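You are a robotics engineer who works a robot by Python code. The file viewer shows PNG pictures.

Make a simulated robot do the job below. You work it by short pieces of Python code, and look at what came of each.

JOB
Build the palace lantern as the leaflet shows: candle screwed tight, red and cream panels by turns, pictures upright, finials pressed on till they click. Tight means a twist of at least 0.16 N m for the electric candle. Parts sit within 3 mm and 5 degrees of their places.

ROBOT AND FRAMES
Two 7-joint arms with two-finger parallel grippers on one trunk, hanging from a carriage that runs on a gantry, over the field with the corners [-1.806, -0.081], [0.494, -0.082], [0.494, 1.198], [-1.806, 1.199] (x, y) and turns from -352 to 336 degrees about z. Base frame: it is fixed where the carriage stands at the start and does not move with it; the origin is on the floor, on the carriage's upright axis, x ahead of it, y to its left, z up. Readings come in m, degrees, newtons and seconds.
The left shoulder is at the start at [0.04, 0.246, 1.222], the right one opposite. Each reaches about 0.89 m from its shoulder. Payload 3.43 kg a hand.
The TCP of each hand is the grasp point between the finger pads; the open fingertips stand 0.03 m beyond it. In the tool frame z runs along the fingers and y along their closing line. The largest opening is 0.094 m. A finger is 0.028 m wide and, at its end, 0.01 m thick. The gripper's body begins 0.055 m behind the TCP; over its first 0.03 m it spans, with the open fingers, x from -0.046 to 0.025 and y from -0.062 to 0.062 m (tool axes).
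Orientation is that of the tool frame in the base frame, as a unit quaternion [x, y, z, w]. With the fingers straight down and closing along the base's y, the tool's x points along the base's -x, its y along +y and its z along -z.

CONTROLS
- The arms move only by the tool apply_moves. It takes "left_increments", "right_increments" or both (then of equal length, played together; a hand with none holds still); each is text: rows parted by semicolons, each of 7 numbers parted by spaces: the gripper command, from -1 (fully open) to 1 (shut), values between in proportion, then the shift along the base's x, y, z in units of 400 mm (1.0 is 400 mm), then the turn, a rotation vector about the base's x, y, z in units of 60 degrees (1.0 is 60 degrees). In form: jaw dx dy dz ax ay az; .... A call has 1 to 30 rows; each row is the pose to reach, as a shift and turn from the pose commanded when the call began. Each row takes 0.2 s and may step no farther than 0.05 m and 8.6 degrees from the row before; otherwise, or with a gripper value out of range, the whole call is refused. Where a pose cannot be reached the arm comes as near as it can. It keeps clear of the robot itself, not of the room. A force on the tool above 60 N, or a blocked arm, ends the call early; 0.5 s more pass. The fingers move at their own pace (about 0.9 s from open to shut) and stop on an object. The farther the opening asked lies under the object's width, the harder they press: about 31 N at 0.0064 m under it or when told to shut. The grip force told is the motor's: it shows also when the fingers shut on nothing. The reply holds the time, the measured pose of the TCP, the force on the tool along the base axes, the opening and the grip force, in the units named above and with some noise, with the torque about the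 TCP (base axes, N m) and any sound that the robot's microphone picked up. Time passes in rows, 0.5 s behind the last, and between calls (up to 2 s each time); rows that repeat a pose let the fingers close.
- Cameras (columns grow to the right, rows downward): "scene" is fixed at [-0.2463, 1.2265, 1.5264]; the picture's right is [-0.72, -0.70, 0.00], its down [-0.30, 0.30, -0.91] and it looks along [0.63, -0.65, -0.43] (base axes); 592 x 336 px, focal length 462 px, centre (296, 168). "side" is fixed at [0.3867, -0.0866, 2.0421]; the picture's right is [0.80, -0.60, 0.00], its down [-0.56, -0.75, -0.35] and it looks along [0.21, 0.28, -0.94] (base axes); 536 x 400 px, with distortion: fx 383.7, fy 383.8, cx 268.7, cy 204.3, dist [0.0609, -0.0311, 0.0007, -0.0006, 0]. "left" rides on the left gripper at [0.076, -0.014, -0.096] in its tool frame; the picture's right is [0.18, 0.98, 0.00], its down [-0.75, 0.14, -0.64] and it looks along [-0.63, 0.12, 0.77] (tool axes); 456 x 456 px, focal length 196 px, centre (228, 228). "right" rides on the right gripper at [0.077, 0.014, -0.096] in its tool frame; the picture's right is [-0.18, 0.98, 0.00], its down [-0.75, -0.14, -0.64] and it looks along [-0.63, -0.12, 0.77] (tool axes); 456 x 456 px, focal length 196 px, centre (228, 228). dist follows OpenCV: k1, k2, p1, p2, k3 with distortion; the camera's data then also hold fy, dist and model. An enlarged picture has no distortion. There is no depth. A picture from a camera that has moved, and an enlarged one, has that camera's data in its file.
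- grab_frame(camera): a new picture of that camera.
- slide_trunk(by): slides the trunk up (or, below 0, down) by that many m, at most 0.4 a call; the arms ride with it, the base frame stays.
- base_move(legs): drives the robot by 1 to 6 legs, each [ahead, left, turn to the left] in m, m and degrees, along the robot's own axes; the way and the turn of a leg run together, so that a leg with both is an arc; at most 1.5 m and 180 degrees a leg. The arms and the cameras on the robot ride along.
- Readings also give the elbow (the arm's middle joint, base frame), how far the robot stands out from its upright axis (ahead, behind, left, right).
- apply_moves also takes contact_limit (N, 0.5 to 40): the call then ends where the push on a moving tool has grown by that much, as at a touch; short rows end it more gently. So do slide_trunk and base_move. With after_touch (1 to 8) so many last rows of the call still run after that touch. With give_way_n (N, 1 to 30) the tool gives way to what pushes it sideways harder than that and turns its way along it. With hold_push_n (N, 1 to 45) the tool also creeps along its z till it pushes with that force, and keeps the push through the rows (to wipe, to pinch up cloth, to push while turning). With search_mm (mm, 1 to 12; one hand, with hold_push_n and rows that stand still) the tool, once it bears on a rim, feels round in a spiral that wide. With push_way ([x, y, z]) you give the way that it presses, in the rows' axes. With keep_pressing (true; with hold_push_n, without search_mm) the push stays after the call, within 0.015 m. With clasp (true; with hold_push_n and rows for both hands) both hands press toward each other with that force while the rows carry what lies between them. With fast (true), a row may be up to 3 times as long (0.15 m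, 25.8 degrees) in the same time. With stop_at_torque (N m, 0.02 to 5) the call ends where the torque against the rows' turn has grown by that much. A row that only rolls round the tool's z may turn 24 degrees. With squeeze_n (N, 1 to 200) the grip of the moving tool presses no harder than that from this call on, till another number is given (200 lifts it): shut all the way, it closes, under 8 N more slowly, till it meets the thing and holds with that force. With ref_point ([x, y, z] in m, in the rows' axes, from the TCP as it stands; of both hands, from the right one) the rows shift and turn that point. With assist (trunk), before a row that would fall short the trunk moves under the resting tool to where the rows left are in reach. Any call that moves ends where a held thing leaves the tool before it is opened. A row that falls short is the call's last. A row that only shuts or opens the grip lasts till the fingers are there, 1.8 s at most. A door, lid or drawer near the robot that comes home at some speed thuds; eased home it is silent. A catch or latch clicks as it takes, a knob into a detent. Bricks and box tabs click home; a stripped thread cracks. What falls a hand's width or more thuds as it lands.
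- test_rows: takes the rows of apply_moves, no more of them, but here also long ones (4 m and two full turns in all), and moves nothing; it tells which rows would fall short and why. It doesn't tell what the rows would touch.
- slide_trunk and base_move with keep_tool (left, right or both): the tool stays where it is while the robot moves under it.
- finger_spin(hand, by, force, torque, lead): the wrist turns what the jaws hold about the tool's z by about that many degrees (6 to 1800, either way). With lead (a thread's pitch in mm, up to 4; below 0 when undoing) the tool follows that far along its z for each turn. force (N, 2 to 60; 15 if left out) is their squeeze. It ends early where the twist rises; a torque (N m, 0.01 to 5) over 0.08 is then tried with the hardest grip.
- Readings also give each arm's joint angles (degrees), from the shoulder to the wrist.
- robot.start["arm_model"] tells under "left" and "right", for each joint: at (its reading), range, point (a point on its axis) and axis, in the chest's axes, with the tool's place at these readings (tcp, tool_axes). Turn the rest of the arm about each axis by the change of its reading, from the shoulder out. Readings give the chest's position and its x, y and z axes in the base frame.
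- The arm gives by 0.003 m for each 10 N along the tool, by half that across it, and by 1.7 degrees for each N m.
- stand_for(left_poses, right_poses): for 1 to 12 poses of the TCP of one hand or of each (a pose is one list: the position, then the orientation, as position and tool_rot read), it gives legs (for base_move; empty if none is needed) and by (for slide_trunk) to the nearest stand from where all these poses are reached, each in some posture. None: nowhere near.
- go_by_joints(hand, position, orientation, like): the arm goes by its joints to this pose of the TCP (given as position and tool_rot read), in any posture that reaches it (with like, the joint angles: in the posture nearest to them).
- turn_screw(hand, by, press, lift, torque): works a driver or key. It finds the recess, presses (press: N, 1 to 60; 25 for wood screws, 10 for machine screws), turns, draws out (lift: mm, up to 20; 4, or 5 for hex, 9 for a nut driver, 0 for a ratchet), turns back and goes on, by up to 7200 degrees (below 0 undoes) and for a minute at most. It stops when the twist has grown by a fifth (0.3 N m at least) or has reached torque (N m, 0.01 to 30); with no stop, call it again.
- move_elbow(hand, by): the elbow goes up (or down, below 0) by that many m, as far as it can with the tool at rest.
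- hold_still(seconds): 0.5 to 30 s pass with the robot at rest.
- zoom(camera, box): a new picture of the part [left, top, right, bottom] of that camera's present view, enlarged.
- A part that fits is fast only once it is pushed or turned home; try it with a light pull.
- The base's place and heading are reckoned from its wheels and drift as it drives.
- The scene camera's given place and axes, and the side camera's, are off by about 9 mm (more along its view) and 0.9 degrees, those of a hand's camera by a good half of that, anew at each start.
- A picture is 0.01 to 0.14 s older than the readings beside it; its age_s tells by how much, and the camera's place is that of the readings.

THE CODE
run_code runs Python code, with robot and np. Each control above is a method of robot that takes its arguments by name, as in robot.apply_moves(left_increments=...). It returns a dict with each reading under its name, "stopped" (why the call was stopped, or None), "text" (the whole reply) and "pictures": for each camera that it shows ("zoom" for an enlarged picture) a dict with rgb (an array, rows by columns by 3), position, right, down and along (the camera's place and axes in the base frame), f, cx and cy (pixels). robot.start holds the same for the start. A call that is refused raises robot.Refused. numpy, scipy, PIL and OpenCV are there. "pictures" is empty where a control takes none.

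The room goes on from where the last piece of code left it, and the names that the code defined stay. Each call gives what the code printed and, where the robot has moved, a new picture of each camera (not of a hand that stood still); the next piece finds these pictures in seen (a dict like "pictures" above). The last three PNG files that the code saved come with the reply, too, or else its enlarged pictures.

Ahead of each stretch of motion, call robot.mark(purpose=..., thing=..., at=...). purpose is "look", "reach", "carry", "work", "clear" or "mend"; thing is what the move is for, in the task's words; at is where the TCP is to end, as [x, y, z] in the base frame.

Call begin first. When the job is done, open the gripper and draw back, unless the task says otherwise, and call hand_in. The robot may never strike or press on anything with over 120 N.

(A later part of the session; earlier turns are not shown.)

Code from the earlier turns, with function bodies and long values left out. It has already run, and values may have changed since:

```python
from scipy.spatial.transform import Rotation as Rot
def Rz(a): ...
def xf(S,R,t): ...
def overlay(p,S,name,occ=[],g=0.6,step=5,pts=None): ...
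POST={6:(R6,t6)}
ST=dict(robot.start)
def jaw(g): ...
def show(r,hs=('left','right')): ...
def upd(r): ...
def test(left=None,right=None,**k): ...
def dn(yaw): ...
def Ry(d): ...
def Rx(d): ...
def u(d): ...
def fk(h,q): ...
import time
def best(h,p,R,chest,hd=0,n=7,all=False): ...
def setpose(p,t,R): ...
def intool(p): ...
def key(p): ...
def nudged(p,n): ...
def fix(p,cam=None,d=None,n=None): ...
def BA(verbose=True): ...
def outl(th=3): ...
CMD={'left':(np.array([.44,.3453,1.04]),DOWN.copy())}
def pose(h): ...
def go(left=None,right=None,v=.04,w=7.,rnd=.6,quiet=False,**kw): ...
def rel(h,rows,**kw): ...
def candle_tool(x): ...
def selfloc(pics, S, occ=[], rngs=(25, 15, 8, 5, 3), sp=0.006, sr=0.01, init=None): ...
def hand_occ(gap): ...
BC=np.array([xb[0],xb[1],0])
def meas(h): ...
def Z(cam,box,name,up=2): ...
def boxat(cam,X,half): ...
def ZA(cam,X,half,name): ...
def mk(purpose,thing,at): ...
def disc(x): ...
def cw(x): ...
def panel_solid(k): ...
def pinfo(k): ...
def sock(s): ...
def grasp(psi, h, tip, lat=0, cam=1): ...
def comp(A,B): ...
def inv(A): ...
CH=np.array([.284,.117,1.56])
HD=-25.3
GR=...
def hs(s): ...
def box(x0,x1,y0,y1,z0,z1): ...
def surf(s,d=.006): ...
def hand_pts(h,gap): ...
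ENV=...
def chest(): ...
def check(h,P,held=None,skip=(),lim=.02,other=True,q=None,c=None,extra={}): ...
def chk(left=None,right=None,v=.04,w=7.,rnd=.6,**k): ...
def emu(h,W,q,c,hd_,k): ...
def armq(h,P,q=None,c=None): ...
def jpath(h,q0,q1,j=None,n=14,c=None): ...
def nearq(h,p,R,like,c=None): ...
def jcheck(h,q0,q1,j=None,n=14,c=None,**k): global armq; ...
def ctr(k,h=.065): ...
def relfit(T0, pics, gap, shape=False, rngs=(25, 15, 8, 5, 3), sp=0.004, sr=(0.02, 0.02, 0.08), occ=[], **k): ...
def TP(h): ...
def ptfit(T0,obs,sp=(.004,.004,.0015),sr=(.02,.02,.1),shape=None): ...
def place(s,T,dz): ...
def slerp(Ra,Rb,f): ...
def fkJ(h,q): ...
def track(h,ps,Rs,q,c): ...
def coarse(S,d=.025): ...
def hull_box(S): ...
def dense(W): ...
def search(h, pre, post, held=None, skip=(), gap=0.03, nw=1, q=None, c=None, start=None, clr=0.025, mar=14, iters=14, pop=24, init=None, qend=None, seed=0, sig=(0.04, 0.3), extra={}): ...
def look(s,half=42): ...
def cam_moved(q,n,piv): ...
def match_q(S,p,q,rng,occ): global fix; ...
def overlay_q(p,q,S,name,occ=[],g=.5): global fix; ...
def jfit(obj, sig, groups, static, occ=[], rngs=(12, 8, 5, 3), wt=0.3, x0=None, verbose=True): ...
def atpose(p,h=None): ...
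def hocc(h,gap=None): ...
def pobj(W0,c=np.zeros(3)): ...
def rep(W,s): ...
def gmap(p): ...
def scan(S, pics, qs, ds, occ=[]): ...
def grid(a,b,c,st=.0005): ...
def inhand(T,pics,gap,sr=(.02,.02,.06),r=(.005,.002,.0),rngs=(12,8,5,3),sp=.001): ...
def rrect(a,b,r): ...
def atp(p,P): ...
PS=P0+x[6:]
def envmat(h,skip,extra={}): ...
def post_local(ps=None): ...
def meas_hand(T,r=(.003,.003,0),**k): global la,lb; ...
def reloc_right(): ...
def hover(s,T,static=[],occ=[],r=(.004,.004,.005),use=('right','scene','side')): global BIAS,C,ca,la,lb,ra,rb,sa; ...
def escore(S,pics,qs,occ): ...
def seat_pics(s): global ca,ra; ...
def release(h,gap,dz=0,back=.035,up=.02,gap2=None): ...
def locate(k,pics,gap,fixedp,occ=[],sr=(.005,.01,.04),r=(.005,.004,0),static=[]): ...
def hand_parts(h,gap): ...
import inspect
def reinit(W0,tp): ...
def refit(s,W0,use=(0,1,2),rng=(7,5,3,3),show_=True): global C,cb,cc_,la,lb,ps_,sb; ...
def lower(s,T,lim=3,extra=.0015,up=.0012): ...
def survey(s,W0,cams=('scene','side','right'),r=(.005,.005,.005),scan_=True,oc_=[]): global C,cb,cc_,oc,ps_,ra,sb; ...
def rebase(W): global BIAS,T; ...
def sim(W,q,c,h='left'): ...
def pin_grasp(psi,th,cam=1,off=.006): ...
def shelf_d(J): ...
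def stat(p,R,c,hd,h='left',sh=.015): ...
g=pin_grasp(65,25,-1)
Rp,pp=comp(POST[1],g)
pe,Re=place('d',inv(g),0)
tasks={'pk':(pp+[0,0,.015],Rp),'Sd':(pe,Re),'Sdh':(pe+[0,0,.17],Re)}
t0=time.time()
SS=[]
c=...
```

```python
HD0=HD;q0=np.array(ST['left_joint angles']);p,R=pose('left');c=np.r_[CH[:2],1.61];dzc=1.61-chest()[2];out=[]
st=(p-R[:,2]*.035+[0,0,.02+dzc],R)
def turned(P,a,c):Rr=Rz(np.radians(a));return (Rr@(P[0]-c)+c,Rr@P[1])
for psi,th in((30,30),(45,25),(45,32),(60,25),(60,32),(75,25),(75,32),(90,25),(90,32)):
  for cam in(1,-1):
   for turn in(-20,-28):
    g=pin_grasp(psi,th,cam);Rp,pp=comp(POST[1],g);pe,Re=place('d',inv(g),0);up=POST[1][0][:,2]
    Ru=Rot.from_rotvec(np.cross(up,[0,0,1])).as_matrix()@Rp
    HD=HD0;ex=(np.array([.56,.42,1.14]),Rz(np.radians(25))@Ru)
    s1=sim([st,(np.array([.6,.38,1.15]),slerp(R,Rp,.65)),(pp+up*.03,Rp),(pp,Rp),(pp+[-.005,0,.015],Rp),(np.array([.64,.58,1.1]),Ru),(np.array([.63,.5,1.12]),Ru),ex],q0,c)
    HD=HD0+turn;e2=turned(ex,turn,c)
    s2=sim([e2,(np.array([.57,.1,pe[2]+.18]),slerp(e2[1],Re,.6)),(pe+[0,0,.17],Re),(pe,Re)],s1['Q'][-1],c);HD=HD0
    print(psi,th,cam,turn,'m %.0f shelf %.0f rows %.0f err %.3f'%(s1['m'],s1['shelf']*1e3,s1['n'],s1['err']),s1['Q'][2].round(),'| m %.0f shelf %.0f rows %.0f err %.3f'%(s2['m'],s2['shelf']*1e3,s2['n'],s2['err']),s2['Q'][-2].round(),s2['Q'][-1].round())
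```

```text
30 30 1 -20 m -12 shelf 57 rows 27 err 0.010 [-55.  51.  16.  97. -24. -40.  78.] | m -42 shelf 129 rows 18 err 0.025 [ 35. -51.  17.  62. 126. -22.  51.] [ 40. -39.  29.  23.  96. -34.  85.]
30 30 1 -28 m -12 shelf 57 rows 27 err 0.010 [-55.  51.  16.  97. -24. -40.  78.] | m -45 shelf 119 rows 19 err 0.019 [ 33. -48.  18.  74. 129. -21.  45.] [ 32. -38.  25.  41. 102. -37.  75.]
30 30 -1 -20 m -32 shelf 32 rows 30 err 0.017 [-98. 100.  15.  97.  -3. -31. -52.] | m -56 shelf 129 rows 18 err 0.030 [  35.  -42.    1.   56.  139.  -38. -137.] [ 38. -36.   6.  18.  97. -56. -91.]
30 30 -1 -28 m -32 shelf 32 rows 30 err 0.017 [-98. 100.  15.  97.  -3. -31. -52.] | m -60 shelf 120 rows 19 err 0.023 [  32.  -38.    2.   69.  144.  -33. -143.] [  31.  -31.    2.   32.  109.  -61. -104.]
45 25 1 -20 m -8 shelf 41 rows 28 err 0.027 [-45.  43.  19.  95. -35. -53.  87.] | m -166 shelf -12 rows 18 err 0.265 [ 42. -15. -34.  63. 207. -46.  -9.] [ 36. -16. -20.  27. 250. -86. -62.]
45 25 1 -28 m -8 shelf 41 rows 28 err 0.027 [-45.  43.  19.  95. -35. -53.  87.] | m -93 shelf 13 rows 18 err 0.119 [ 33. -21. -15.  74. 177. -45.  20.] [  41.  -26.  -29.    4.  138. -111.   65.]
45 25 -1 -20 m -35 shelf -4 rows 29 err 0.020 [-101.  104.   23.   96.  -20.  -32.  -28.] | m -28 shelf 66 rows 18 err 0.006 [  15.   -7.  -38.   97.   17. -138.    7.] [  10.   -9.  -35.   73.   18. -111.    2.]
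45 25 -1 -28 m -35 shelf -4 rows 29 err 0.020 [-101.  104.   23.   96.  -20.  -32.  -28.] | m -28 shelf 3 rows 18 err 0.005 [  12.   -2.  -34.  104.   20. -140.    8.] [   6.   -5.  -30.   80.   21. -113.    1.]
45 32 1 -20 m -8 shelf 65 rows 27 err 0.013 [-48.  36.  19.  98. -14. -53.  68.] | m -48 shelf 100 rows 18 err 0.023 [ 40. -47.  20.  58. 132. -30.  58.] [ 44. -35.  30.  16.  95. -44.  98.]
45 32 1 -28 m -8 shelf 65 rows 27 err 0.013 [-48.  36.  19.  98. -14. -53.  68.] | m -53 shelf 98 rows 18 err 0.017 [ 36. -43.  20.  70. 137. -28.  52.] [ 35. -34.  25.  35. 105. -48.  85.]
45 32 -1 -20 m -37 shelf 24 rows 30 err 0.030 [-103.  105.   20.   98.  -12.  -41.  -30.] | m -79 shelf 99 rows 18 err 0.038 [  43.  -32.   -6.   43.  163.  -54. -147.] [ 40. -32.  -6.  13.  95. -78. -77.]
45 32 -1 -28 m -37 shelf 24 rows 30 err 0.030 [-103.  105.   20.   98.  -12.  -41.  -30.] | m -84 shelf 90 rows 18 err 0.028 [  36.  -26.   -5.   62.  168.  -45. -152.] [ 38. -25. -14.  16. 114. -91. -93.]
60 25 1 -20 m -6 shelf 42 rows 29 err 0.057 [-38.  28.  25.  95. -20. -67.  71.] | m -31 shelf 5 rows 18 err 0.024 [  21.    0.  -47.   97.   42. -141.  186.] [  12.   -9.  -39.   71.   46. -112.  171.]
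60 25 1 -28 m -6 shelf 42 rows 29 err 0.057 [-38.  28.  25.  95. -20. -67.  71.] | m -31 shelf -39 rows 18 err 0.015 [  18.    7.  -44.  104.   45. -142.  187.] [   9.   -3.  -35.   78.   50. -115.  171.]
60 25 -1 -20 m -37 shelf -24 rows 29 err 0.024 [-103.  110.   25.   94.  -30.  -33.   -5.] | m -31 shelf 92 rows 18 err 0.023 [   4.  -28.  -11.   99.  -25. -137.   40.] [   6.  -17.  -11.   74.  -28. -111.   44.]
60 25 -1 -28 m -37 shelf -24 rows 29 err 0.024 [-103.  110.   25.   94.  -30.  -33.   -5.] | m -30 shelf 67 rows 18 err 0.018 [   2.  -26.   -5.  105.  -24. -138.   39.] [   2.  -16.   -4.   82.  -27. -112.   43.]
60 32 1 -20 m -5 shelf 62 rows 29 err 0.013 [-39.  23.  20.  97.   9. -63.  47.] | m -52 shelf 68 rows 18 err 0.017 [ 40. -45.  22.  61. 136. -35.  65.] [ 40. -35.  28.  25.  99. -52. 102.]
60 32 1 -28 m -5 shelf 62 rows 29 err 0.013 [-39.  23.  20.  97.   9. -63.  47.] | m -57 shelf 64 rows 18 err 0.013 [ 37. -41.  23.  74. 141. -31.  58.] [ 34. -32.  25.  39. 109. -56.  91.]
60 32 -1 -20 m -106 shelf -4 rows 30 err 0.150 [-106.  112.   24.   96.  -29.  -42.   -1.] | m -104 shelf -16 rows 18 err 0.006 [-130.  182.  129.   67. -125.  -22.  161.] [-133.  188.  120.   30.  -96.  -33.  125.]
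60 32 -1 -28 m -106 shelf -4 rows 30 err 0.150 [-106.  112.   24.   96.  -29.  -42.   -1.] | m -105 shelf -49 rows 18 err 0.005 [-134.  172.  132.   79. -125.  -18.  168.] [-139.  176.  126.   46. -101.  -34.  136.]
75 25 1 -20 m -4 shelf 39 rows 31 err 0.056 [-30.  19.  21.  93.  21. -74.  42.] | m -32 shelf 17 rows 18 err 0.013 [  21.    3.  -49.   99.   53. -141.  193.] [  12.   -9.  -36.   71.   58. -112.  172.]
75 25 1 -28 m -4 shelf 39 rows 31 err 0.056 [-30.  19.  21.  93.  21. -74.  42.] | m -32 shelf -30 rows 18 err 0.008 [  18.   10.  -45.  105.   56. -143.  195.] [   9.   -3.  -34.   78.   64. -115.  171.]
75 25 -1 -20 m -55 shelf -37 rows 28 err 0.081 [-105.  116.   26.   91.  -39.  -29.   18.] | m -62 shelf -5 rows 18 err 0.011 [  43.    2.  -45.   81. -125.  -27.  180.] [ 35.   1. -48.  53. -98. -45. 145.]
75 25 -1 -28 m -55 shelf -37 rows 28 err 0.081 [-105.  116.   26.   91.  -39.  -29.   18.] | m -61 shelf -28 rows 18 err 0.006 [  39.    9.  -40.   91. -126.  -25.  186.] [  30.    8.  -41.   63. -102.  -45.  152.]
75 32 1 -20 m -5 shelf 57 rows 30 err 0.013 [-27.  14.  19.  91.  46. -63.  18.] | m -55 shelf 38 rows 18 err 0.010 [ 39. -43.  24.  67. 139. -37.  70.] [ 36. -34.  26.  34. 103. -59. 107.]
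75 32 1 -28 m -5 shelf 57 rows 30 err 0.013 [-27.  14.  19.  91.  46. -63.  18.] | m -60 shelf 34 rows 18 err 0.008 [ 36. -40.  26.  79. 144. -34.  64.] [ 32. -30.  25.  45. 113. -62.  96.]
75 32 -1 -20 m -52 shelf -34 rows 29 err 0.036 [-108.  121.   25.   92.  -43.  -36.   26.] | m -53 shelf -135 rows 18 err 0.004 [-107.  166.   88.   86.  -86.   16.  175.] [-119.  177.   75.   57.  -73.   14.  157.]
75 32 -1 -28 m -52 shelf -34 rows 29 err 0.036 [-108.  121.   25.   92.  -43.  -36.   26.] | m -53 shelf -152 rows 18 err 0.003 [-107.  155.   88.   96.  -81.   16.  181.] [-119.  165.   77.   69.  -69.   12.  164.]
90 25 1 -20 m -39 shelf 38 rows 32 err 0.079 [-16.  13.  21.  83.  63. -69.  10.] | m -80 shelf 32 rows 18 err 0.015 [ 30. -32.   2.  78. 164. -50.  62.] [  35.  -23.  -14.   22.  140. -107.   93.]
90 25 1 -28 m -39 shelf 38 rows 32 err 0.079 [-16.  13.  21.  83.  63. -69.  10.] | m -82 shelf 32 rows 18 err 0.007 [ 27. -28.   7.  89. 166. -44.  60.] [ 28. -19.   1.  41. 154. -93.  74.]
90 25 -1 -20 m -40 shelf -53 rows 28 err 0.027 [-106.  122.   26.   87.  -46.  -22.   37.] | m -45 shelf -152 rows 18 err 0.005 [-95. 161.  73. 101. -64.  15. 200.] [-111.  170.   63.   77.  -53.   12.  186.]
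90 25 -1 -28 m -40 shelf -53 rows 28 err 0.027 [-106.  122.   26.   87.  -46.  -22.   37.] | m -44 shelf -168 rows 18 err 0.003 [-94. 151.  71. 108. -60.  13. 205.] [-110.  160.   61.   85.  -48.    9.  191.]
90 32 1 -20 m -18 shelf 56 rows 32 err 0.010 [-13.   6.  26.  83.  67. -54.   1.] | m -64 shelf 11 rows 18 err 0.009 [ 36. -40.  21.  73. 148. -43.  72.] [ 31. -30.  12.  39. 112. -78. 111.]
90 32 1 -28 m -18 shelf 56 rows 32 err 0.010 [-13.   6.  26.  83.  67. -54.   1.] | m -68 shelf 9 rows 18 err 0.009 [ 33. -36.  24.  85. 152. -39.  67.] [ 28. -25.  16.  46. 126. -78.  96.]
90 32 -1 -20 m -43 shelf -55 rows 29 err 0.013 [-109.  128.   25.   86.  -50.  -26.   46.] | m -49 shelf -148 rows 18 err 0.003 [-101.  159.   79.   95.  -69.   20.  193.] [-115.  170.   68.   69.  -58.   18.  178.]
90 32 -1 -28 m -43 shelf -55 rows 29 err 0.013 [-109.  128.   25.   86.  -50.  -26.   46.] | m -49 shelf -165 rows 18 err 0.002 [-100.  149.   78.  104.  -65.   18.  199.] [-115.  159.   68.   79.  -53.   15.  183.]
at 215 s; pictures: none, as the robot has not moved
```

```python
pp_,RR,P,A=fkJ('left',np.zeros(7));print(pp_.round(3),RR.round(2),P.round(3),A.round(2))
def fam(p,R,c,hd,k=10,lim=0):
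    r_=best('left',p,R,c,hd,n=6,all=True)
    if r_[1] is None:print('none');return
    m,Q=r_;i=np.where(m>lim)[0];i=i[np.argsort(Q[i,2])]
    for j in i[np.unique(np.linspace(0,len(i)-1,k).astype(int))] if len(i) else[]:
        J=fk('left',np.radians(Q[j]))[2]@Rz(np.radians(hd)).T+c;print('  ',round(m[j]),Q[j].round(),'el',J[3].round(2),'shelf %.0f'%(shelf_d(J)*1e3))
c=np.r_[CH[:2],1.62]
for hd in(-25,-45):
  for a in(43,163,283):
    print(hd,a);fam(np.r_[BC[:2]+.0736*u(a)[:2],1.18],dn(a+90),c,hd)
```

```text
[ 0.04   0.246 -0.89 ] [[-1.  0. -0.]
 [ 0.  1. -0.]
 [ 0. -0. -1.]] [[ 0.04   0.173  0.   ]
 [ 0.04   0.246  0.   ]
 [ 0.04   0.246 -0.102]
 [ 0.071  0.246 -0.339]
 [ 0.04   0.246 -0.622]
 [ 0.04   0.246 -0.7  ]
 [ 0.04   0.246 -0.755]] [[ 0. -1.  0.]
 [ 1.  0. -0.]
 [ 0. -0.  1.]
 [-0. -1. -0.]
 [ 1. -0. -0.]
 [-0. -1.  0.]
 [ 0.  0.  1.]]
-25 43
   1 [ 107.   -7. -146.  112.  -31.   -2.   -3.] el [0.7  0.13 1.69] shelf -22
   10 [ 100.    1. -137.  111.  -43.   -5.   -9.] el [0.72 0.17 1.66] shelf -52
   21 [  85.   13. -119.  109.  -63.  -13.  -18.] el [0.75 0.22 1.58] shelf -74
   0 [  15.   14.  -62.  110.   56. -115.  165.] el [0.54 0.33 1.3 ] shelf 73
   4 [   7.   11.  -51.  111.   37. -111.  174.] el [0.5  0.33 1.29] shelf 73
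   5 [   2.    7.  -42.  112.   18. -110. -177.] el [0.46 0.33 1.28] shelf 73
   6 [  -3.    2.  -34.  113.    0. -109. -168.] el [0.43 0.31 1.28] shelf 73
   5 [  -6.   -4.  -27.  112.  -18. -110. -159.] el [0.4  0.29 1.28] shelf 73
   4 [  -8.  -10.  -19.  111.  -36. -111. -150.] el [0.38 0.26 1.29] shelf 73
   1 [  -8.  -19.  -11.  110.  -55. -114. -141.] el [0.36 0.23 1.3 ] shelf 73
-25 163
   2 [ 104.  -21. -136.  114.  -38.   -6.  135.] el [0.64 0.06 1.67] shelf 34
   10 [  95.  -13. -129.  113.  -51.  -10.  129.] el [0.68 0.09 1.63] shelf -3
   10 [  76.   -2. -112.  110.  -74.  -21.  120.] el [0.7  0.15 1.53] shelf -29
   2 [  16.   11.  -80.  113.   51. -113.  -51.] el [0.53 0.31 1.3 ] shelf 143
   4 [   8.   10.  -70.  115.   31. -111.  -42.] el [0.49 0.33 1.29] shelf 187
   5 [   3.    9.  -63.  115.   18. -110.  -36.] el [0.46 0.33 1.28] shelf 198
   6 [  -4.    5.  -54.  116.   -0. -109.  -27.] el [0.42 0.33 1.28] shelf 198
   5 [  -7.    2.  -49.  115.  -13. -110.  -21.] el [0.4  0.32 1.28] shelf 198
   4 [ -12.   -4.  -41.  115.  -32. -111.  -12.] el [0.36 0.3  1.29] shelf 191
   1 [ -16.  -12.  -32.  113.  -52. -114.   -3.] el [0.33 0.27 1.3 ] shelf 180
-25 283
   0 [ 104.  -23. -140.   93.  -34.   11. -117.] el [0.63 0.06 1.67] shelf 39
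   10 [  93.  -13. -127.   90.  -53.    3. -129.] el [0.68 0.09 1.62] shelf -3
   11 [  77.   -5. -108.   86.  -73.  -12. -141.] el [0.69 0.13 1.54] shelf -20
   3 [  22.   -5.  -67.   89.   57. -112.   48.] el [0.52 0.22 1.31] shelf 111
   6 [  16.   -5.  -59.   92.   38. -109.   60.] el [0.5  0.23 1.3 ] shelf 111
   8 [  12.   -6.  -52.   94.   19. -107.   72.] el [0.48 0.23 1.3 ] shelf 111
   8 [   9.   -9.  -46.   94.    0. -107.   84.] el [0.46 0.23 1.3 ] shelf 111
   8 [   6.  -12.  -39.   94.  -19. -107.   96.] el [0.44 0.22 1.3 ] shelf 111
   6 [   5.  -16.  -32.   92.  -38. -109.  108.] el [0.42 0.2  1.3 ] shelf 104
   1 [   4.  -22.  -24.   89.  -57. -112.  120.] el [0.41 0.18 1.31] shelf 89
-45 43
   6 [ 100.   21. -141.  125.  -44.  -17.    0.] el [0.79 0.11 1.65] shelf -115
   21 [  86.   33. -123.  123.  -61.  -22.   -6.] el [0.81 0.17 1.58] shelf -137
   2 [   4.   29.  -52.  123.   61. -113.  174.] el [0.62 0.34 1.31] shelf 57
   4 [  -5.   23.  -40.  125.   44. -111. -180.] el [0.57 0.35 1.3 ] shelf 73
   6 [ -11.   17.  -31.  125.   28. -109. -174.] el [0.52 0.35 1.29] shelf 73
   7 [ -15.   11.  -24.  126.   12. -108. -168.] el [0.48 0.34 1.29] shelf 73
   7 [ -17.    4.  -17.  126.   -3. -108. -162.] el [0.45 0.33 1.29] shelf 73
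   7 [ -19.   -3.  -10.  126.  -18. -108. -156.] el [0.42 0.3  1.29] shelf 73
   5 [ -19.  -10.   -3.  125.  -34. -110. -150.] el [0.39 0.27 1.29] shelf 73
   3 [ -18.  -19.    5.  124.  -51. -112. -144.] el [0.36 0.24 1.3 ] shelf 73
-45 163
   0 [ 109.  -18. -147.  125.  -26.  -13.  153.] el [ 0.62 -0.04  1.7 ] shelf 57
   9 [ 100.   -6. -138.  125.  -42.  -16.  147.] el [ 0.68 -0.01  1.66] shelf -9
   21 [  88.    5. -126.  123.  -60.  -21.  141.] el [0.73 0.03 1.59] shelf -58
   2 [  16.   24.  -80.  123.   60. -113.  -39.] el [0.63 0.28 1.31] shelf 42
   5 [   6.   23.  -68.  125.   42. -110.  -33.] el [0.59 0.31 1.3 ] shelf 83
   7 [  -6.   18.  -54.  126.   18. -108.  -24.] el [0.53 0.33 1.29] shelf 141
   7 [ -12.   14.  -45.  126.    3. -108.  -18.] el [0.49 0.34 1.29] shelf 180
   6 [ -18.    5.  -34.  126.  -20. -109.   -9.] el [0.44 0.33 1.29] shelf 187
   5 [ -22.   -2.  -27.  125.  -36. -110.   -3.] el [0.4  0.32 1.3 ] shelf 180
   2 [ -25.  -15.  -16.  123.  -62. -113.    6.] el [0.34 0.27 1.31] shelf 169
-45 283
   4 [ 105.   -4. -143.  108.  -34.    0. -108.] el [ 0.69 -0.    1.68] shelf -20
   19 [  94.    8. -128.  106.  -52.   -6. -117.] el [0.74 0.04 1.62] shelf -68
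   12 [  77.   16. -107.  103.  -72.  -17. -126.] el [0.76 0.08 1.54] shelf -89
   1 [  15.   11.  -56.  106.   52. -114.   63.] el [0.59 0.22 1.3 ] shelf 85
   4 [   8.    8.  -47.  108.   34. -111.   72.] el [0.55 0.23 1.29] shelf 111
   5 [   3.    4.  -39.  109.   17. -110.   81.] el [0.52 0.24 1.28] shelf 111
   6 [  -0.    0.  -32.  109.   -0. -109.   90.] el [0.49 0.23 1.28] shelf 111
   5 [  -3.   -5.  -25.  109.  -17. -110.   99.] el [0.47 0.22 1.28] shelf 111
   4 [  -4.  -11.  -18.  108.  -34. -111.  108.] el [0.44 0.21 1.29] shelf 104
   0 [  -4.  -21.   -7.  105.  -59. -115.  120.] el [0.4  0.17 1.3 ] shelf 90
at 215 s; pictures: none, as the robot has not moved
```

```python
c=np.r_[CH[:2],1.62]
for psi,th in((-35,0),(-35,8),(180,8)):
    g=pin_grasp(psi,th,1,0);Rp,pp=comp(POST[1],g);pe,Re=place('d',inv(g),0);print(psi,th,pp,Rp[:,2].round(2))
    fam(pp+[0,0,.02],Rp,c,HD,k=14);print(' Sd');fam(pe+[0,0,.02],Re,c,HD,k=10)
```

```text
-35 0 [0.7019 0.6096 1.0319] [-0.24  0.23 -0.94]
   4 [  74.   74. -143.   81.  -41.    2.   69.] el [0.65 0.57 1.56] shelf -49
   23 [ -1.  75. -44.  77. -61. -14.  51.] el [0.58 0.6  1.51] shelf -50
   6 [-20.  55.   6.  71. -78. -40.  33.] el [0.51 0.59 1.43] shelf -44
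   8 [  -4.   16.   34.   72.   76.  -90. -144.] el [0.48 0.42 1.3 ] shelf 24
   23 [ -10.   15.   36.   79.   51.  -92. -120.] el [0.44 0.43 1.3 ] shelf 24
   22 [ -12.   13.   39.   83.   30.  -93. -102.] el [0.43 0.43 1.3 ] shelf 24
   22 [-13.  12.  44.  84.   8. -93. -84.] el [0.42 0.43 1.3 ] shelf 24
   22 [-12.  12.  50.  84. -19. -93. -63.] el [0.42 0.43 1.3 ] shelf 24
   22 [-11.  13.  53.  82. -34. -93. -51.] el [0.43 0.43 1.3 ] shelf 24
   11 [ -9.  20.  55.  73. -73. -90. -15.] el [0.46 0.46 1.31] shelf 14
   20 [ -9.  18.  55.  76. -64. -92. -24.] el [0.45 0.45 1.31] shelf 21
   14 [ 42.   7.  98.  74.  70. -26. 162.] el [0.65 0.29 1.37] shelf -53
   23 [ 61.  15. 124.  79.  51.  -5. 144.] el [0.72 0.31 1.45] shelf -67
   1 [ 76.  29. 146.  83.  27.   8. 123.] el [0.75 0.37 1.53] shelf -76
 Sd
   1 [  79.  -22. -136.   76.  -47.   -0. -105.] el [0.63 0.06 1.54] shelf 41
   13 [  58.   -9. -104.   69.  -71.  -27. -129.] el [0.64 0.13 1.44] shelf 34
   1 [  32.   -8.  -64.   64.  -83.  -65. -153.] el [0.56 0.17 1.35] shelf 83
   12 [  8. -11. -58.  77.  44. -91.  78.] el [0.44 0.21 1.3 ] shelf 156
   13 [  7. -10. -56.  79.  30. -91.  90.] el [0.44 0.22 1.3 ] shelf 156
   2 [  7. -21. -53.  67.  77. -83.  42.] el [0.41 0.17 1.32] shelf 156
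   15 [  7.  -8. -49.  81.  -7. -91. 120.] el [0.45 0.23 1.29] shelf 156
   8 [  19.  -11.  -45.   67.  -76.  -84. -174.] el [0.5  0.19 1.32] shelf 89
   12 [ 16. -11. -43.  70. -70. -87. 177.] el [0.49 0.2  1.31] shelf 97
   12 [ 12. -11. -42.  73. -58. -89. 165.] el [0.47 0.21 1.3 ] shelf 110
-35 8 [0.7002 0.6126 1.0348] [-0.17  0.12 -0.98]
   10 [  70.   81. -137.   83.  -36.    3.   63.] el [0.62 0.6  1.57] shelf -61
   28 [-26.  75. -17.  79. -56. -11.  45.] el [0.55 0.62 1.52] shelf -62
   7 [-27.  50.  20.  73. -77. -38.  24.] el [0.48 0.59 1.42] shelf -52
   13 [  -1.   13.   45.   75.   71.  -90. -150.] el [0.48 0.4  1.29] shelf 14
   5 [   2.   13.   47.   72.   79.  -88. -159.] el [0.5 0.4 1.3] shelf 14
   23 [  -7.    9.   49.   83.   36.  -92. -117.] el [0.44 0.4  1.29] shelf 14
   23 [ -8.   8.  54.  85.  13. -92. -99.] el [0.43 0.4  1.29] shelf 14
   23 [ -8.   8.  59.  85. -13. -92. -78.] el [0.43 0.4  1.29] shelf 14
   23 [ -7.   9.  63.  83. -32. -92. -63.] el [0.44 0.41 1.29] shelf 14
   23 [ -6.  10.  65.  81. -46. -92. -51.] el [0.44 0.41 1.29] shelf 14
   24 [ -6.  13.  66.  78. -59. -91. -39.] el [0.45 0.42 1.3 ] shelf 14
   8 [ 38.  10.  95.  73.  76. -38. 159.] el [0.64 0.32 1.36] shelf -48
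   21 [ 61.  19. 126.  79.  56. -11. 138.] el [0.72 0.33 1.45] shelf -59
   0 [ 78.  35. 147.  83.  32.   4. 117.] el [0.75 0.4  1.54] shelf -73
 Sd
   0 [  71.  -23. -127.   68.  -64.   -8. -111.] el [0.61 0.06 1.51] shelf 61
   4 [  53.  -15.  -98.   61.  -80.  -37. -129.] el [0.6  0.11 1.42] shelf 69
   7 [ 15. -16. -70.  65.  70. -93.  63.] el [0.46 0.17 1.32] shelf 179
   13 [ 14. -10. -68.  74.  41. -95.  90.] el [0.47 0.21 1.3 ] shelf 179
   15 [ 13.  -8. -65.  76.  26. -95. 102.] el [0.47 0.21 1.3 ] shelf 179
   15 [ 12.  -8. -60.  78.   4. -95. 120.] el [0.47 0.22 1.3 ] shelf 179
   15 [ 12.  -8. -55.  77. -19. -95. 138.] el [0.47 0.22 1.3 ] shelf 166
   13 [ 14. -10. -51.  74. -41. -95. 156.] el [0.48 0.21 1.3 ] shelf 143
   11 [ 15. -12. -49.  71. -55. -94. 168.] el [0.48 0.19 1.31] shelf 129
   10 [  18.  -13.  -48.   66.  -67.  -93. -180.] el [0.49 0.18 1.32] shelf 118
180 8 [0.706  0.6078 1.0322] [-0.36  0.28 -0.89]
   7 [  70.   67. -140.   74.  -49.    8.  -75.] el [0.68 0.54 1.55] shelf -68
   18 [ 30.  72. -79.  69. -66.  -7. -90.] el [0.62 0.57 1.51] shelf -59
   2 [ -3.  25.  19.  62.  82. -98.  75.] el [0.5  0.45 1.32] shelf 34
   16 [ -7.  24.  22.  69.  66. -99.  90.] el [0.48 0.46 1.31] shelf 34
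   17 [-11.  21.  27.  75.  45. -98. 108.] el [0.46 0.46 1.31] shelf 34
   17 [-12.  19.  33.  78.  22. -98. 126.] el [0.44 0.45 1.31] shelf 34
   17 [-12.  18.  38.  79.   2. -98. 141.] el [0.44 0.45 1.31] shelf 31
   17 [-11.  17.  44.  78. -21. -98. 159.] el [0.44 0.45 1.3 ] shelf 25
   17 [ -9.  18.  48.  76. -40. -98. 174.] el [0.45 0.45 1.31] shelf 20
   16 [  -6.   20.   51.   70.  -62.  -99. -168.] el [0.48 0.45 1.31] shelf 14
   9 [  -3.   22.   52.   65.  -75.  -99. -156.] el [0.49 0.46 1.32] shelf 11
   15 [ 47.  10. 103.  68.  69. -10.  18.] el [0.67 0.3  1.39] shelf -58
   19 [ 63.  17. 128.  74.  48.   9.   0.] el [0.72 0.31 1.46] shelf -82
   1 [ 74.  27. 146.  78.  25.  18. -18.] el [0.75 0.36 1.52] shelf -81
 Sd
   1 [  86.  -22. -144.   85.  -30.   -3.  117.] el [0.64 0.06 1.57] shelf 32
   17 [  67.   -6. -117.   81.  -54.  -19.   93.] el [0.67 0.14 1.48] shelf -1
   13 [ 42.   1. -82.  76. -71. -45.  69.] el [0.62 0.2  1.37] shelf 49
   11 [ 22.  -3. -54.  76. -73. -70.  45.] el [0.54 0.22 1.31] shelf 79
   12 [ -0. -11. -49.  84.  33. -85. -66.] el [0.41 0.24 1.29] shelf 147
   14 [  0.  -9. -47.  86.  17. -86. -51.] el [0.41 0.25 1.29] shelf 147
   15 [  1.  -8. -45.  87.   3. -86. -39.] el [0.42 0.25 1.29] shelf 147
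   1 [  -2.  -22.  -43.   77.   68.  -77. -105.] el [0.38 0.18 1.31] shelf 147
   16 [  3.  -7. -42.  85. -28. -85. -12.] el [0.44 0.25 1.29] shelf 141
   16 [  6.  -7. -41.  83. -44. -84.   3.] el [0.45 0.24 1.29] shelf 122
at 215 s; pictures: none, as the robot has not moved
```

```python
c=np.r_[CH[:2],1.62];dzc=1.62-chest()[2];q0=np.array(ST['left_joint angles']);p,R=pose('left')
q1=armq('left',[(p-R[:,2]*.035+[0,0,.02],R,0)])[0][0];print(q1.round())
GR[1]=pin_grasp(-35,0);Rpk,ppk=comp(POST[1],GR[1]);up=POST[1][0][:,2];ph=ppk+up*.035
qh=nearq('left',ph,Rpk,np.array([-13,12,44,84,0,-93,-78]),c=c);print(qh.round())
P=jcheck('left',q1,qh,j=jaw(.02),n=20,c=c,lim=.06,other=False)
for a in P[1::2]:print(a[0].round(3),a[1][:,2].round(2))
```

```text
[-38.  37. -21. 114. -13.  28.   7.]
[-12.  12.  45.  86.   1. -95. -78.]
left n 20 ik err 0.0000 min margin 20 q end [-12.  12.  45.  86.   1. -95. -78.] el [0.42 0.43 1.3 ]
   clear: wrist-shelf -3.8@14, fore-shelf 1.2@14, fing-P1 19.4@19, fing-R3 38.5@19, fing-C3 38.5@19, fing-R2 38.5@19, fing-C2 38.5@19, fing-wall 42.0@10, fing-R1 49.6@19, fing-C1 49.6@19
[0.648 0.128 1.167] [ 0.38 -0.91 -0.18]
[0.726 0.172 1.141] [ 0.55 -0.76 -0.34]
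[0.793 0.232 1.124] [ 0.68 -0.56 -0.48]
[0.842 0.304 1.113] [ 0.75 -0.31 -0.58]
[0.868 0.382 1.106] [ 0.74 -0.06 -0.67]
[0.871 0.456 1.099] [ 0.64  0.16 -0.75]
[0.851 0.521 1.092] [ 0.47  0.32 -0.83]
[0.813 0.568 1.082] [ 0.24  0.39 -0.89]
[0.764 0.596 1.073] [-0.01  0.36 -0.93]
[0.71  0.602 1.065] [-0.24  0.23 -0.94]
at 215 s; pictures: none, as the robot has not moved
```

```python
st=(p-R[:,2]*.035+[0,0,.02+dzc],R)
for ini in([(np.array([.62,.16,1.16]),slerp(R,Rpk,.55)),(np.array([.66,.38,1.11]),slerp(R,Rpk,.85))],[(np.array([.60,.14,1.13]),dn(-70)),(np.array([.66,.38,1.11]),dn(-70))]):
    s=sim([st]+ini+[(ph,Rpk)],q1,c);print(s['Q'].round(),s['m'],s['shelf'],s['n'])
WL=search('left',[],[(ph,Rpk)],gap=.02,q=q1,c=c,start=st,init=ini,iters=25,pop=30,sig=(.04,.3),clr=.02,qend=qh,skip=('other',))
s=sim([st]+WL,q1,c);print(s['Q'].round(),s['m'],s['shelf'],s['n'])
for a in WL:print(a[0].round(3),a[1][:,2].round(2),a[1][:,0].round(2))
```

```text
[[-19.  51. -19. 129. -46. -37.  58.]
 [-17.  68. -17. 113. -71. -27.  74.]
 [-13.  70. -21.  77. -70. -22.  47.]] 13.42446664349103 -0.07528343131822696 20.18378635103386
[[  14.   27.  -43.  113. -115.  -57.  116.]
 [ -29.   52.    4.  116.  -77.  -42.   55.]
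 [ -19.   60.    1.   74.  -79.  -35.   39.]] -31.274478779149874 -0.06996614292296216 24.977523146418463
cost 31.8 rows 25 len 0.57 clear 19 arm 13 margin 15 err 0.004 [-13.  13.  43.  86.   7. -95. -83.]
[[-49.   7. -24. 122.  35. -18. -48.]
 [-20.  12.  10.  96.  27. -94. -45.]
 [-13.  13.  43.  86.   7. -95. -83.]] 14.85804942533494 0.010868216200678509 24.724405457871917
[0.601 0.187 1.125] [ 0.76 -0.2  -0.62] [-0.24  0.8  -0.55]
[0.69  0.425 1.032] [-0.17  0.29 -0.94] [-0.79  0.53  0.31]
[0.71  0.601 1.065] [-0.24  0.23 -0.94] [-0.5   0.8   0.33]
at 215 s; pictures: none, as the robot has not moved
```

```python
ph=ppk+up*.028
ini=[(np.array([.60,.19,1.13]),WL[0][1]),(np.array([.655,.42,1.06]),WL[1][1])]
WL=search('left',[],[(ph,Rpk)],gap=.02,q=q1,c=c,start=st,init=ini,iters=30,pop=36,sig=(.025,.2),clr=.025,qend=qh,skip=('other',),mar=18)
s=sim([st]+WL+[(ppk,Rpk)],q1,c);print(s['Q'].round(),s['m'],s['shelf'],s['n'])
for a in WL:print(a[0].round(3),a[1][:,2].round(2),a[1][:,0].round(2))
WP1=WL;qg=s['Q'][-1]
T=inv(GR[1]);held=xf(post_local(),*T);pe,Re=place('d',T,PS[7]+.009)
Ru=Rot.from_rotvec(np.cross(up,[0,0,1])).as_matrix()@Rpk
def tool_for(foot,R):return (np.array(foot)-R@(T[1]-T[0][:,2]*PS[7]),R)
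f0=POST[1][1]-up*PS[7]
pre=[tool_for(f0+[.001,0,.008],slerp(Rpk,Ru,.4)),tool_for([.661,.62,.885],Ru),tool_for([.661,.53,.915],Ru)]
ini=[(np.array([.63,.28,1.16]),Rz(np.radians(30))@Ru),(np.array([.55,.0,1.225]),Rx(-20)@slerp(Ru,Re,.8))]
WC=search('left',pre,[(pe+[0,0,.04],Re),(pe,Re)],held=held,gap=.006,q=qg,c=c,start=(ppk,Rpk),init=ini,iters=25,pop=30,sig=(.03,.2),clr=.02,skip=('other','P1'))
s=sim([(ppk,Rpk)]+WC,qg,c);print(s['Q'].round(),s['m'],s['shelf'],s['n'])
for a in WC:print(a[0].round(3),a[1][:,2].round(2),a[1][:,0].round(2))
```

```text
cost 35.8 rows 25 len 0.58 clear 12 arm 23 margin 18 err 0.005 [-12.  13.  41.  85.  19. -94. -92.]
[[-43.   4. -26. 119.  42. -24. -57.]
 [-20.  15.   5.  98.  31. -94. -66.]
 [-12.  13.  41.  85.  19. -94. -92.]
 [-11.  12.  42.  80.  19. -89. -93.]] 17.851959599468792 0.017683075434069266 25.24769008597938
[0.62  0.18  1.116] [ 0.74 -0.11 -0.67] [-0.27  0.86 -0.44]
[0.697 0.416 1.041] [-0.13  0.32 -0.94] [-0.5   0.79  0.34]
[0.709 0.603 1.058] [-0.24  0.23 -0.94] [-0.5   0.8   0.33]
cost 48.1 rows 24 len 0.89 clear 8 arm 19 margin 10 err 0.008 [  7. -10. -57.  79.  35. -92.  86.]
[[  -9.    7.   56.   85.   14.  -89. -101.]
 [  -1.   -2.   75.   92.    7.  -90. -114.]
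 [  -7.  -11.   62.  108.   11.  -95. -105.]
 [ -29.    9.   -3.  123.   28. -104.  -16.]
 [  -8.   11.  -54.  124.   35.  -94.   69.]
 [  10.   -8.  -60.   85.   36.  -99.   88.]
 [   7.  -10.  -57.   79.   35.  -92.   86.]] 10.21109092283611 0.026499405248900786 23.597792405045453
[0.686 0.625 1.046] [-0.15  0.14 -0.98] [-0.52  0.83  0.2 ]
[0.662 0.619 1.061] [-0.  0. -1.] [-0.54  0.84  0.01]
[0.662 0.529 1.091] [-0.  0. -1.] [-0.54  0.84  0.01]
[0.619 0.287 1.116] [-0.13  0.08 -0.99] [-0.93  0.34  0.15]
[ 0.525 -0.006  1.195] [ 0.02 -0.3  -0.96] [-0.91 -0.4   0.11]
[ 0.531 -0.119  1.123] [ 0.  0. -1.] [-0.79 -0.62  0.  ]
[ 0.531 -0.119  1.083] [ 0.  0. -1.] [-0.79 -0.62  0.  ]
at 215 s; pictures: none, as the robot has not moved
```

```python
p,R=pose('left')
mk('clear','post',p-R[:,2]*.035+[0,0,.02+dzc])
r=release('left',.016)
r=upd(robot.slide_trunk(by=round(float(dzc),3)));CMD.clear();show(r,['left','right']);print(ST['chest position'],ST['trunk travel left (down, up)'])
pr,Rr=pose('right');WR=[(pr+u(240)*.075+[0,0,-.01],Rr)]
WL=search('left',[],[(ph,Rpk)],gap=.02,init=WP1[:2],iters=8,pop=24,sig=(.008,.06),clr=.025,qend=qh,mar=18)
WL=[(a[0],a[1],jaw(.02)) for a in WL]
A=chk(left=WL,right=WR,lim=.04)
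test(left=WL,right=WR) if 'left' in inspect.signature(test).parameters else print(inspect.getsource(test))
```

```text
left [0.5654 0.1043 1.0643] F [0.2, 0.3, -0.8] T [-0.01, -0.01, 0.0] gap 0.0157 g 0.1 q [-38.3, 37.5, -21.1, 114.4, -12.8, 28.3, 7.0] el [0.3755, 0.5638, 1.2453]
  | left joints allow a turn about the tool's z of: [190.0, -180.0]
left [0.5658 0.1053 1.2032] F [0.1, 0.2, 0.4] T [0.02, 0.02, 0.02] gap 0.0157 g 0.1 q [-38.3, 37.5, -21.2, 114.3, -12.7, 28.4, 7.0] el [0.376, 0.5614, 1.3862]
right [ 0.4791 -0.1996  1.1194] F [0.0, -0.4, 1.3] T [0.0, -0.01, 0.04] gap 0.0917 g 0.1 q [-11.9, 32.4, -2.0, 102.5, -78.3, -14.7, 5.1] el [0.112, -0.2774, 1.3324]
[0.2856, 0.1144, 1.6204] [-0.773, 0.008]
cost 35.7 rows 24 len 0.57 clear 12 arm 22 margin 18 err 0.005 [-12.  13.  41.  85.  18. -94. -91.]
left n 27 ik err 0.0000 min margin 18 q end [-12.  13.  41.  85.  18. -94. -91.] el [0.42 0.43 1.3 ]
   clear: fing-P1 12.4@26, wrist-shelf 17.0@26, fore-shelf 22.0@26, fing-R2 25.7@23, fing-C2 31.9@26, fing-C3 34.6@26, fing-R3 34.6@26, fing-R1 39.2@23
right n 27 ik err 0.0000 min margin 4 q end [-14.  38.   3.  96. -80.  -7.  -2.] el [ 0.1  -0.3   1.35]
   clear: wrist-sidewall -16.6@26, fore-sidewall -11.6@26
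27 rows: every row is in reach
at 219 s; pictures: scene, right, left, side
```

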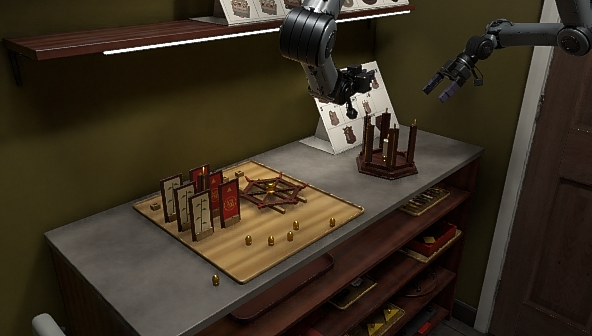

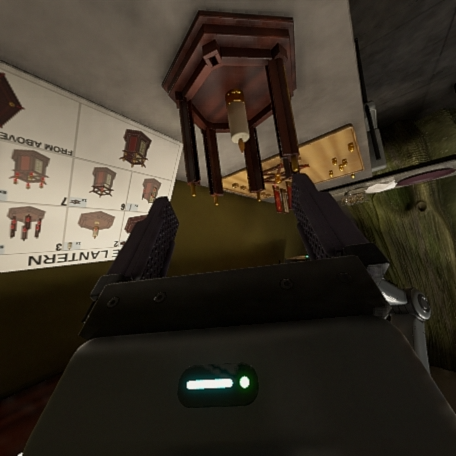

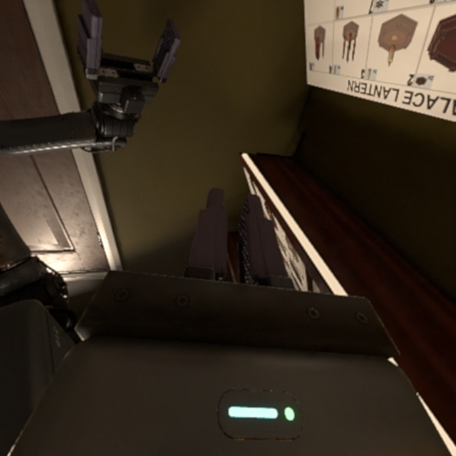

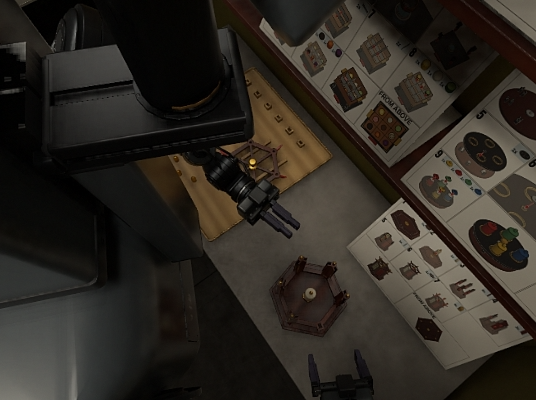

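```python
for az,rad,z_,tl in((215,.26,1.10,0),(215,.26,1.08,-10),(205,.26,1.08,0),(222,.25,1.09,0),(215,.26,1.08,10)):
    Rn=Rz(np.radians(az-240))@Rr@Ry(tl);WR=[(np.r_[BC[:2]+rad*u(az)[:2],z_],Rn)];print(az,rad,z_,tl,WR[0][0].round(3),Rn[:,2].round(2));chk(right=WR,lim=.06)
```

```text
215 0.26 1.1 0 [ 0.343 -0.187  1.1  ] [ 0.58  0.39 -0.71]
right n 6 ik err 0.0000 min margin 7 q end [-49.  22.  17. 116. -58. -12.  -3.] el [-0.04 -0.15  1.4 ]
   clear: wrist-sidewall 46.8@0, fore-sidewall 51.8@0
215 0.26 1.08 -10 [ 0.343 -0.187  1.08 ] [ 0.67  0.46 -0.58]
right n 6 ik err 0.0001 min margin 8 q end [-46.  21.  17. 105. -60.   1. -10.] el [-0.03 -0.15  1.38]
   clear: wrist-sidewall 45.7@0, fore-sidewall 50.7@0
205 0.26 1.08 0 [ 0.32  -0.148  1.08 ] [ 0.64  0.29 -0.71]
right n 7 ik err 0.0001 min margin 8 q end [-57.  13.  15. 116. -47. -12. -10.] el [-0.05 -0.09  1.42]
   clear: wrist-sidewall 49.5@0, fore-sidewall 54.5@0
222 0.25 1.09 0 [ 0.37  -0.205  1.09 ] [ 0.53  0.46 -0.71]
right n 5 ik err 0.0000 min margin 7 q end [-40.  27.  14. 110. -63. -11.  -2.] el [-0.01 -0.2   1.37]
   clear: wrist-sidewall 45.1@0, fore-sidewall 50.1@0
215 0.26 1.08 10 [ 0.343 -0.187  1.08 ] [ 0.47  0.32 -0.82]
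right n 6 ik err 0.0000 min margin 7 q end [-48.  24.  13. 117. -55. -24.  -1.] el [-0.03 -0.16  1.39]
   clear: wrist-sidewall 48.0@0, fore-sidewall 53.0@0
at 219 s; pictures: none, as the robot has not moved
```

```python
az=222;WR=[(np.r_[BC[:2]+.25*u(az)[:2],1.09],Rz(np.radians(az-240))@Rr)]
test(left=WL,right=WR)
mk('reach','post',ppk)
r=go(left=WL,right=WR)
la=Z('left',[190,40,310,160],'z1.png');lb=Z('left',[190,130,290,230],'z2.png');cb=ZA('scene',[.70,.612,1.015],15,'z3.png')
W,L0=locate(1,[la,lb],ST['left_finger_gap'],[cb],occ=ENV['C1']+ENV['C2']+ENV['R1'],sr=(.01,.01,.03),r=(.004,.004,.004))
overlay(cb,xf(post_local(),*W)+xf(hand_parts('left',ST['left_finger_gap'])['fing'],L0[1],L0[0]),'z3.png',g=.45)
```

```text
27 rows: every row is in reach
left [0.7125 0.5994 1.0569] F [-0.1, 0.4, -0.6] T [0.02, -0.02, 0.0] gap 0.0196 g 0.0 q [-12.2, 13.0, 41.5, 84.7, 13.8, -94.1, -87.9] el [0.4244, 0.4297, 1.298]
right [ 0.3728 -0.2059  1.0893] F [0.3, -0.2, 0.2] T [0.02, 0.01, 0.02] gap 0.0917 g 0.0 q [-41.5, 35.4, 7.6, 111.4, -54.9, -7.7, 1.9] el [-0.0124, -0.2415, 1.3948]
  | left joints allow a turn about the tool's z of: [160.0, -320.0]
  | right joints allow a turn about the tool's z of: [180.0, -190.0]
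  left err mm [ 2.1 -2.1 -0.9] deg [-0.23 -0.06 -0.09]
  right err mm [ 1.1  0.8 -0.2] deg [-0.06  0.21  0.2 ]
scan [-2.6406  4.0489 -2.3566]
left/o n166 m0.7 left/o n462 m1.1 scene/o n214 m1.0
  sd [0.4697 0.3846 0.2471 2.2453 2.8828 4.2077]
post [ 0.6135 -0.0915 -0.2427] [ 0.0007  0.6948 -0.1945] tool [ 2.6039 -3.5171  0.8497] [-0.0663  0.085   0.0276] vs reading [ 0.4615 -1.4166  1.7235]
at 225 s; pictures: scene, right, left, side, z1.png, z2.png, z3.png
```

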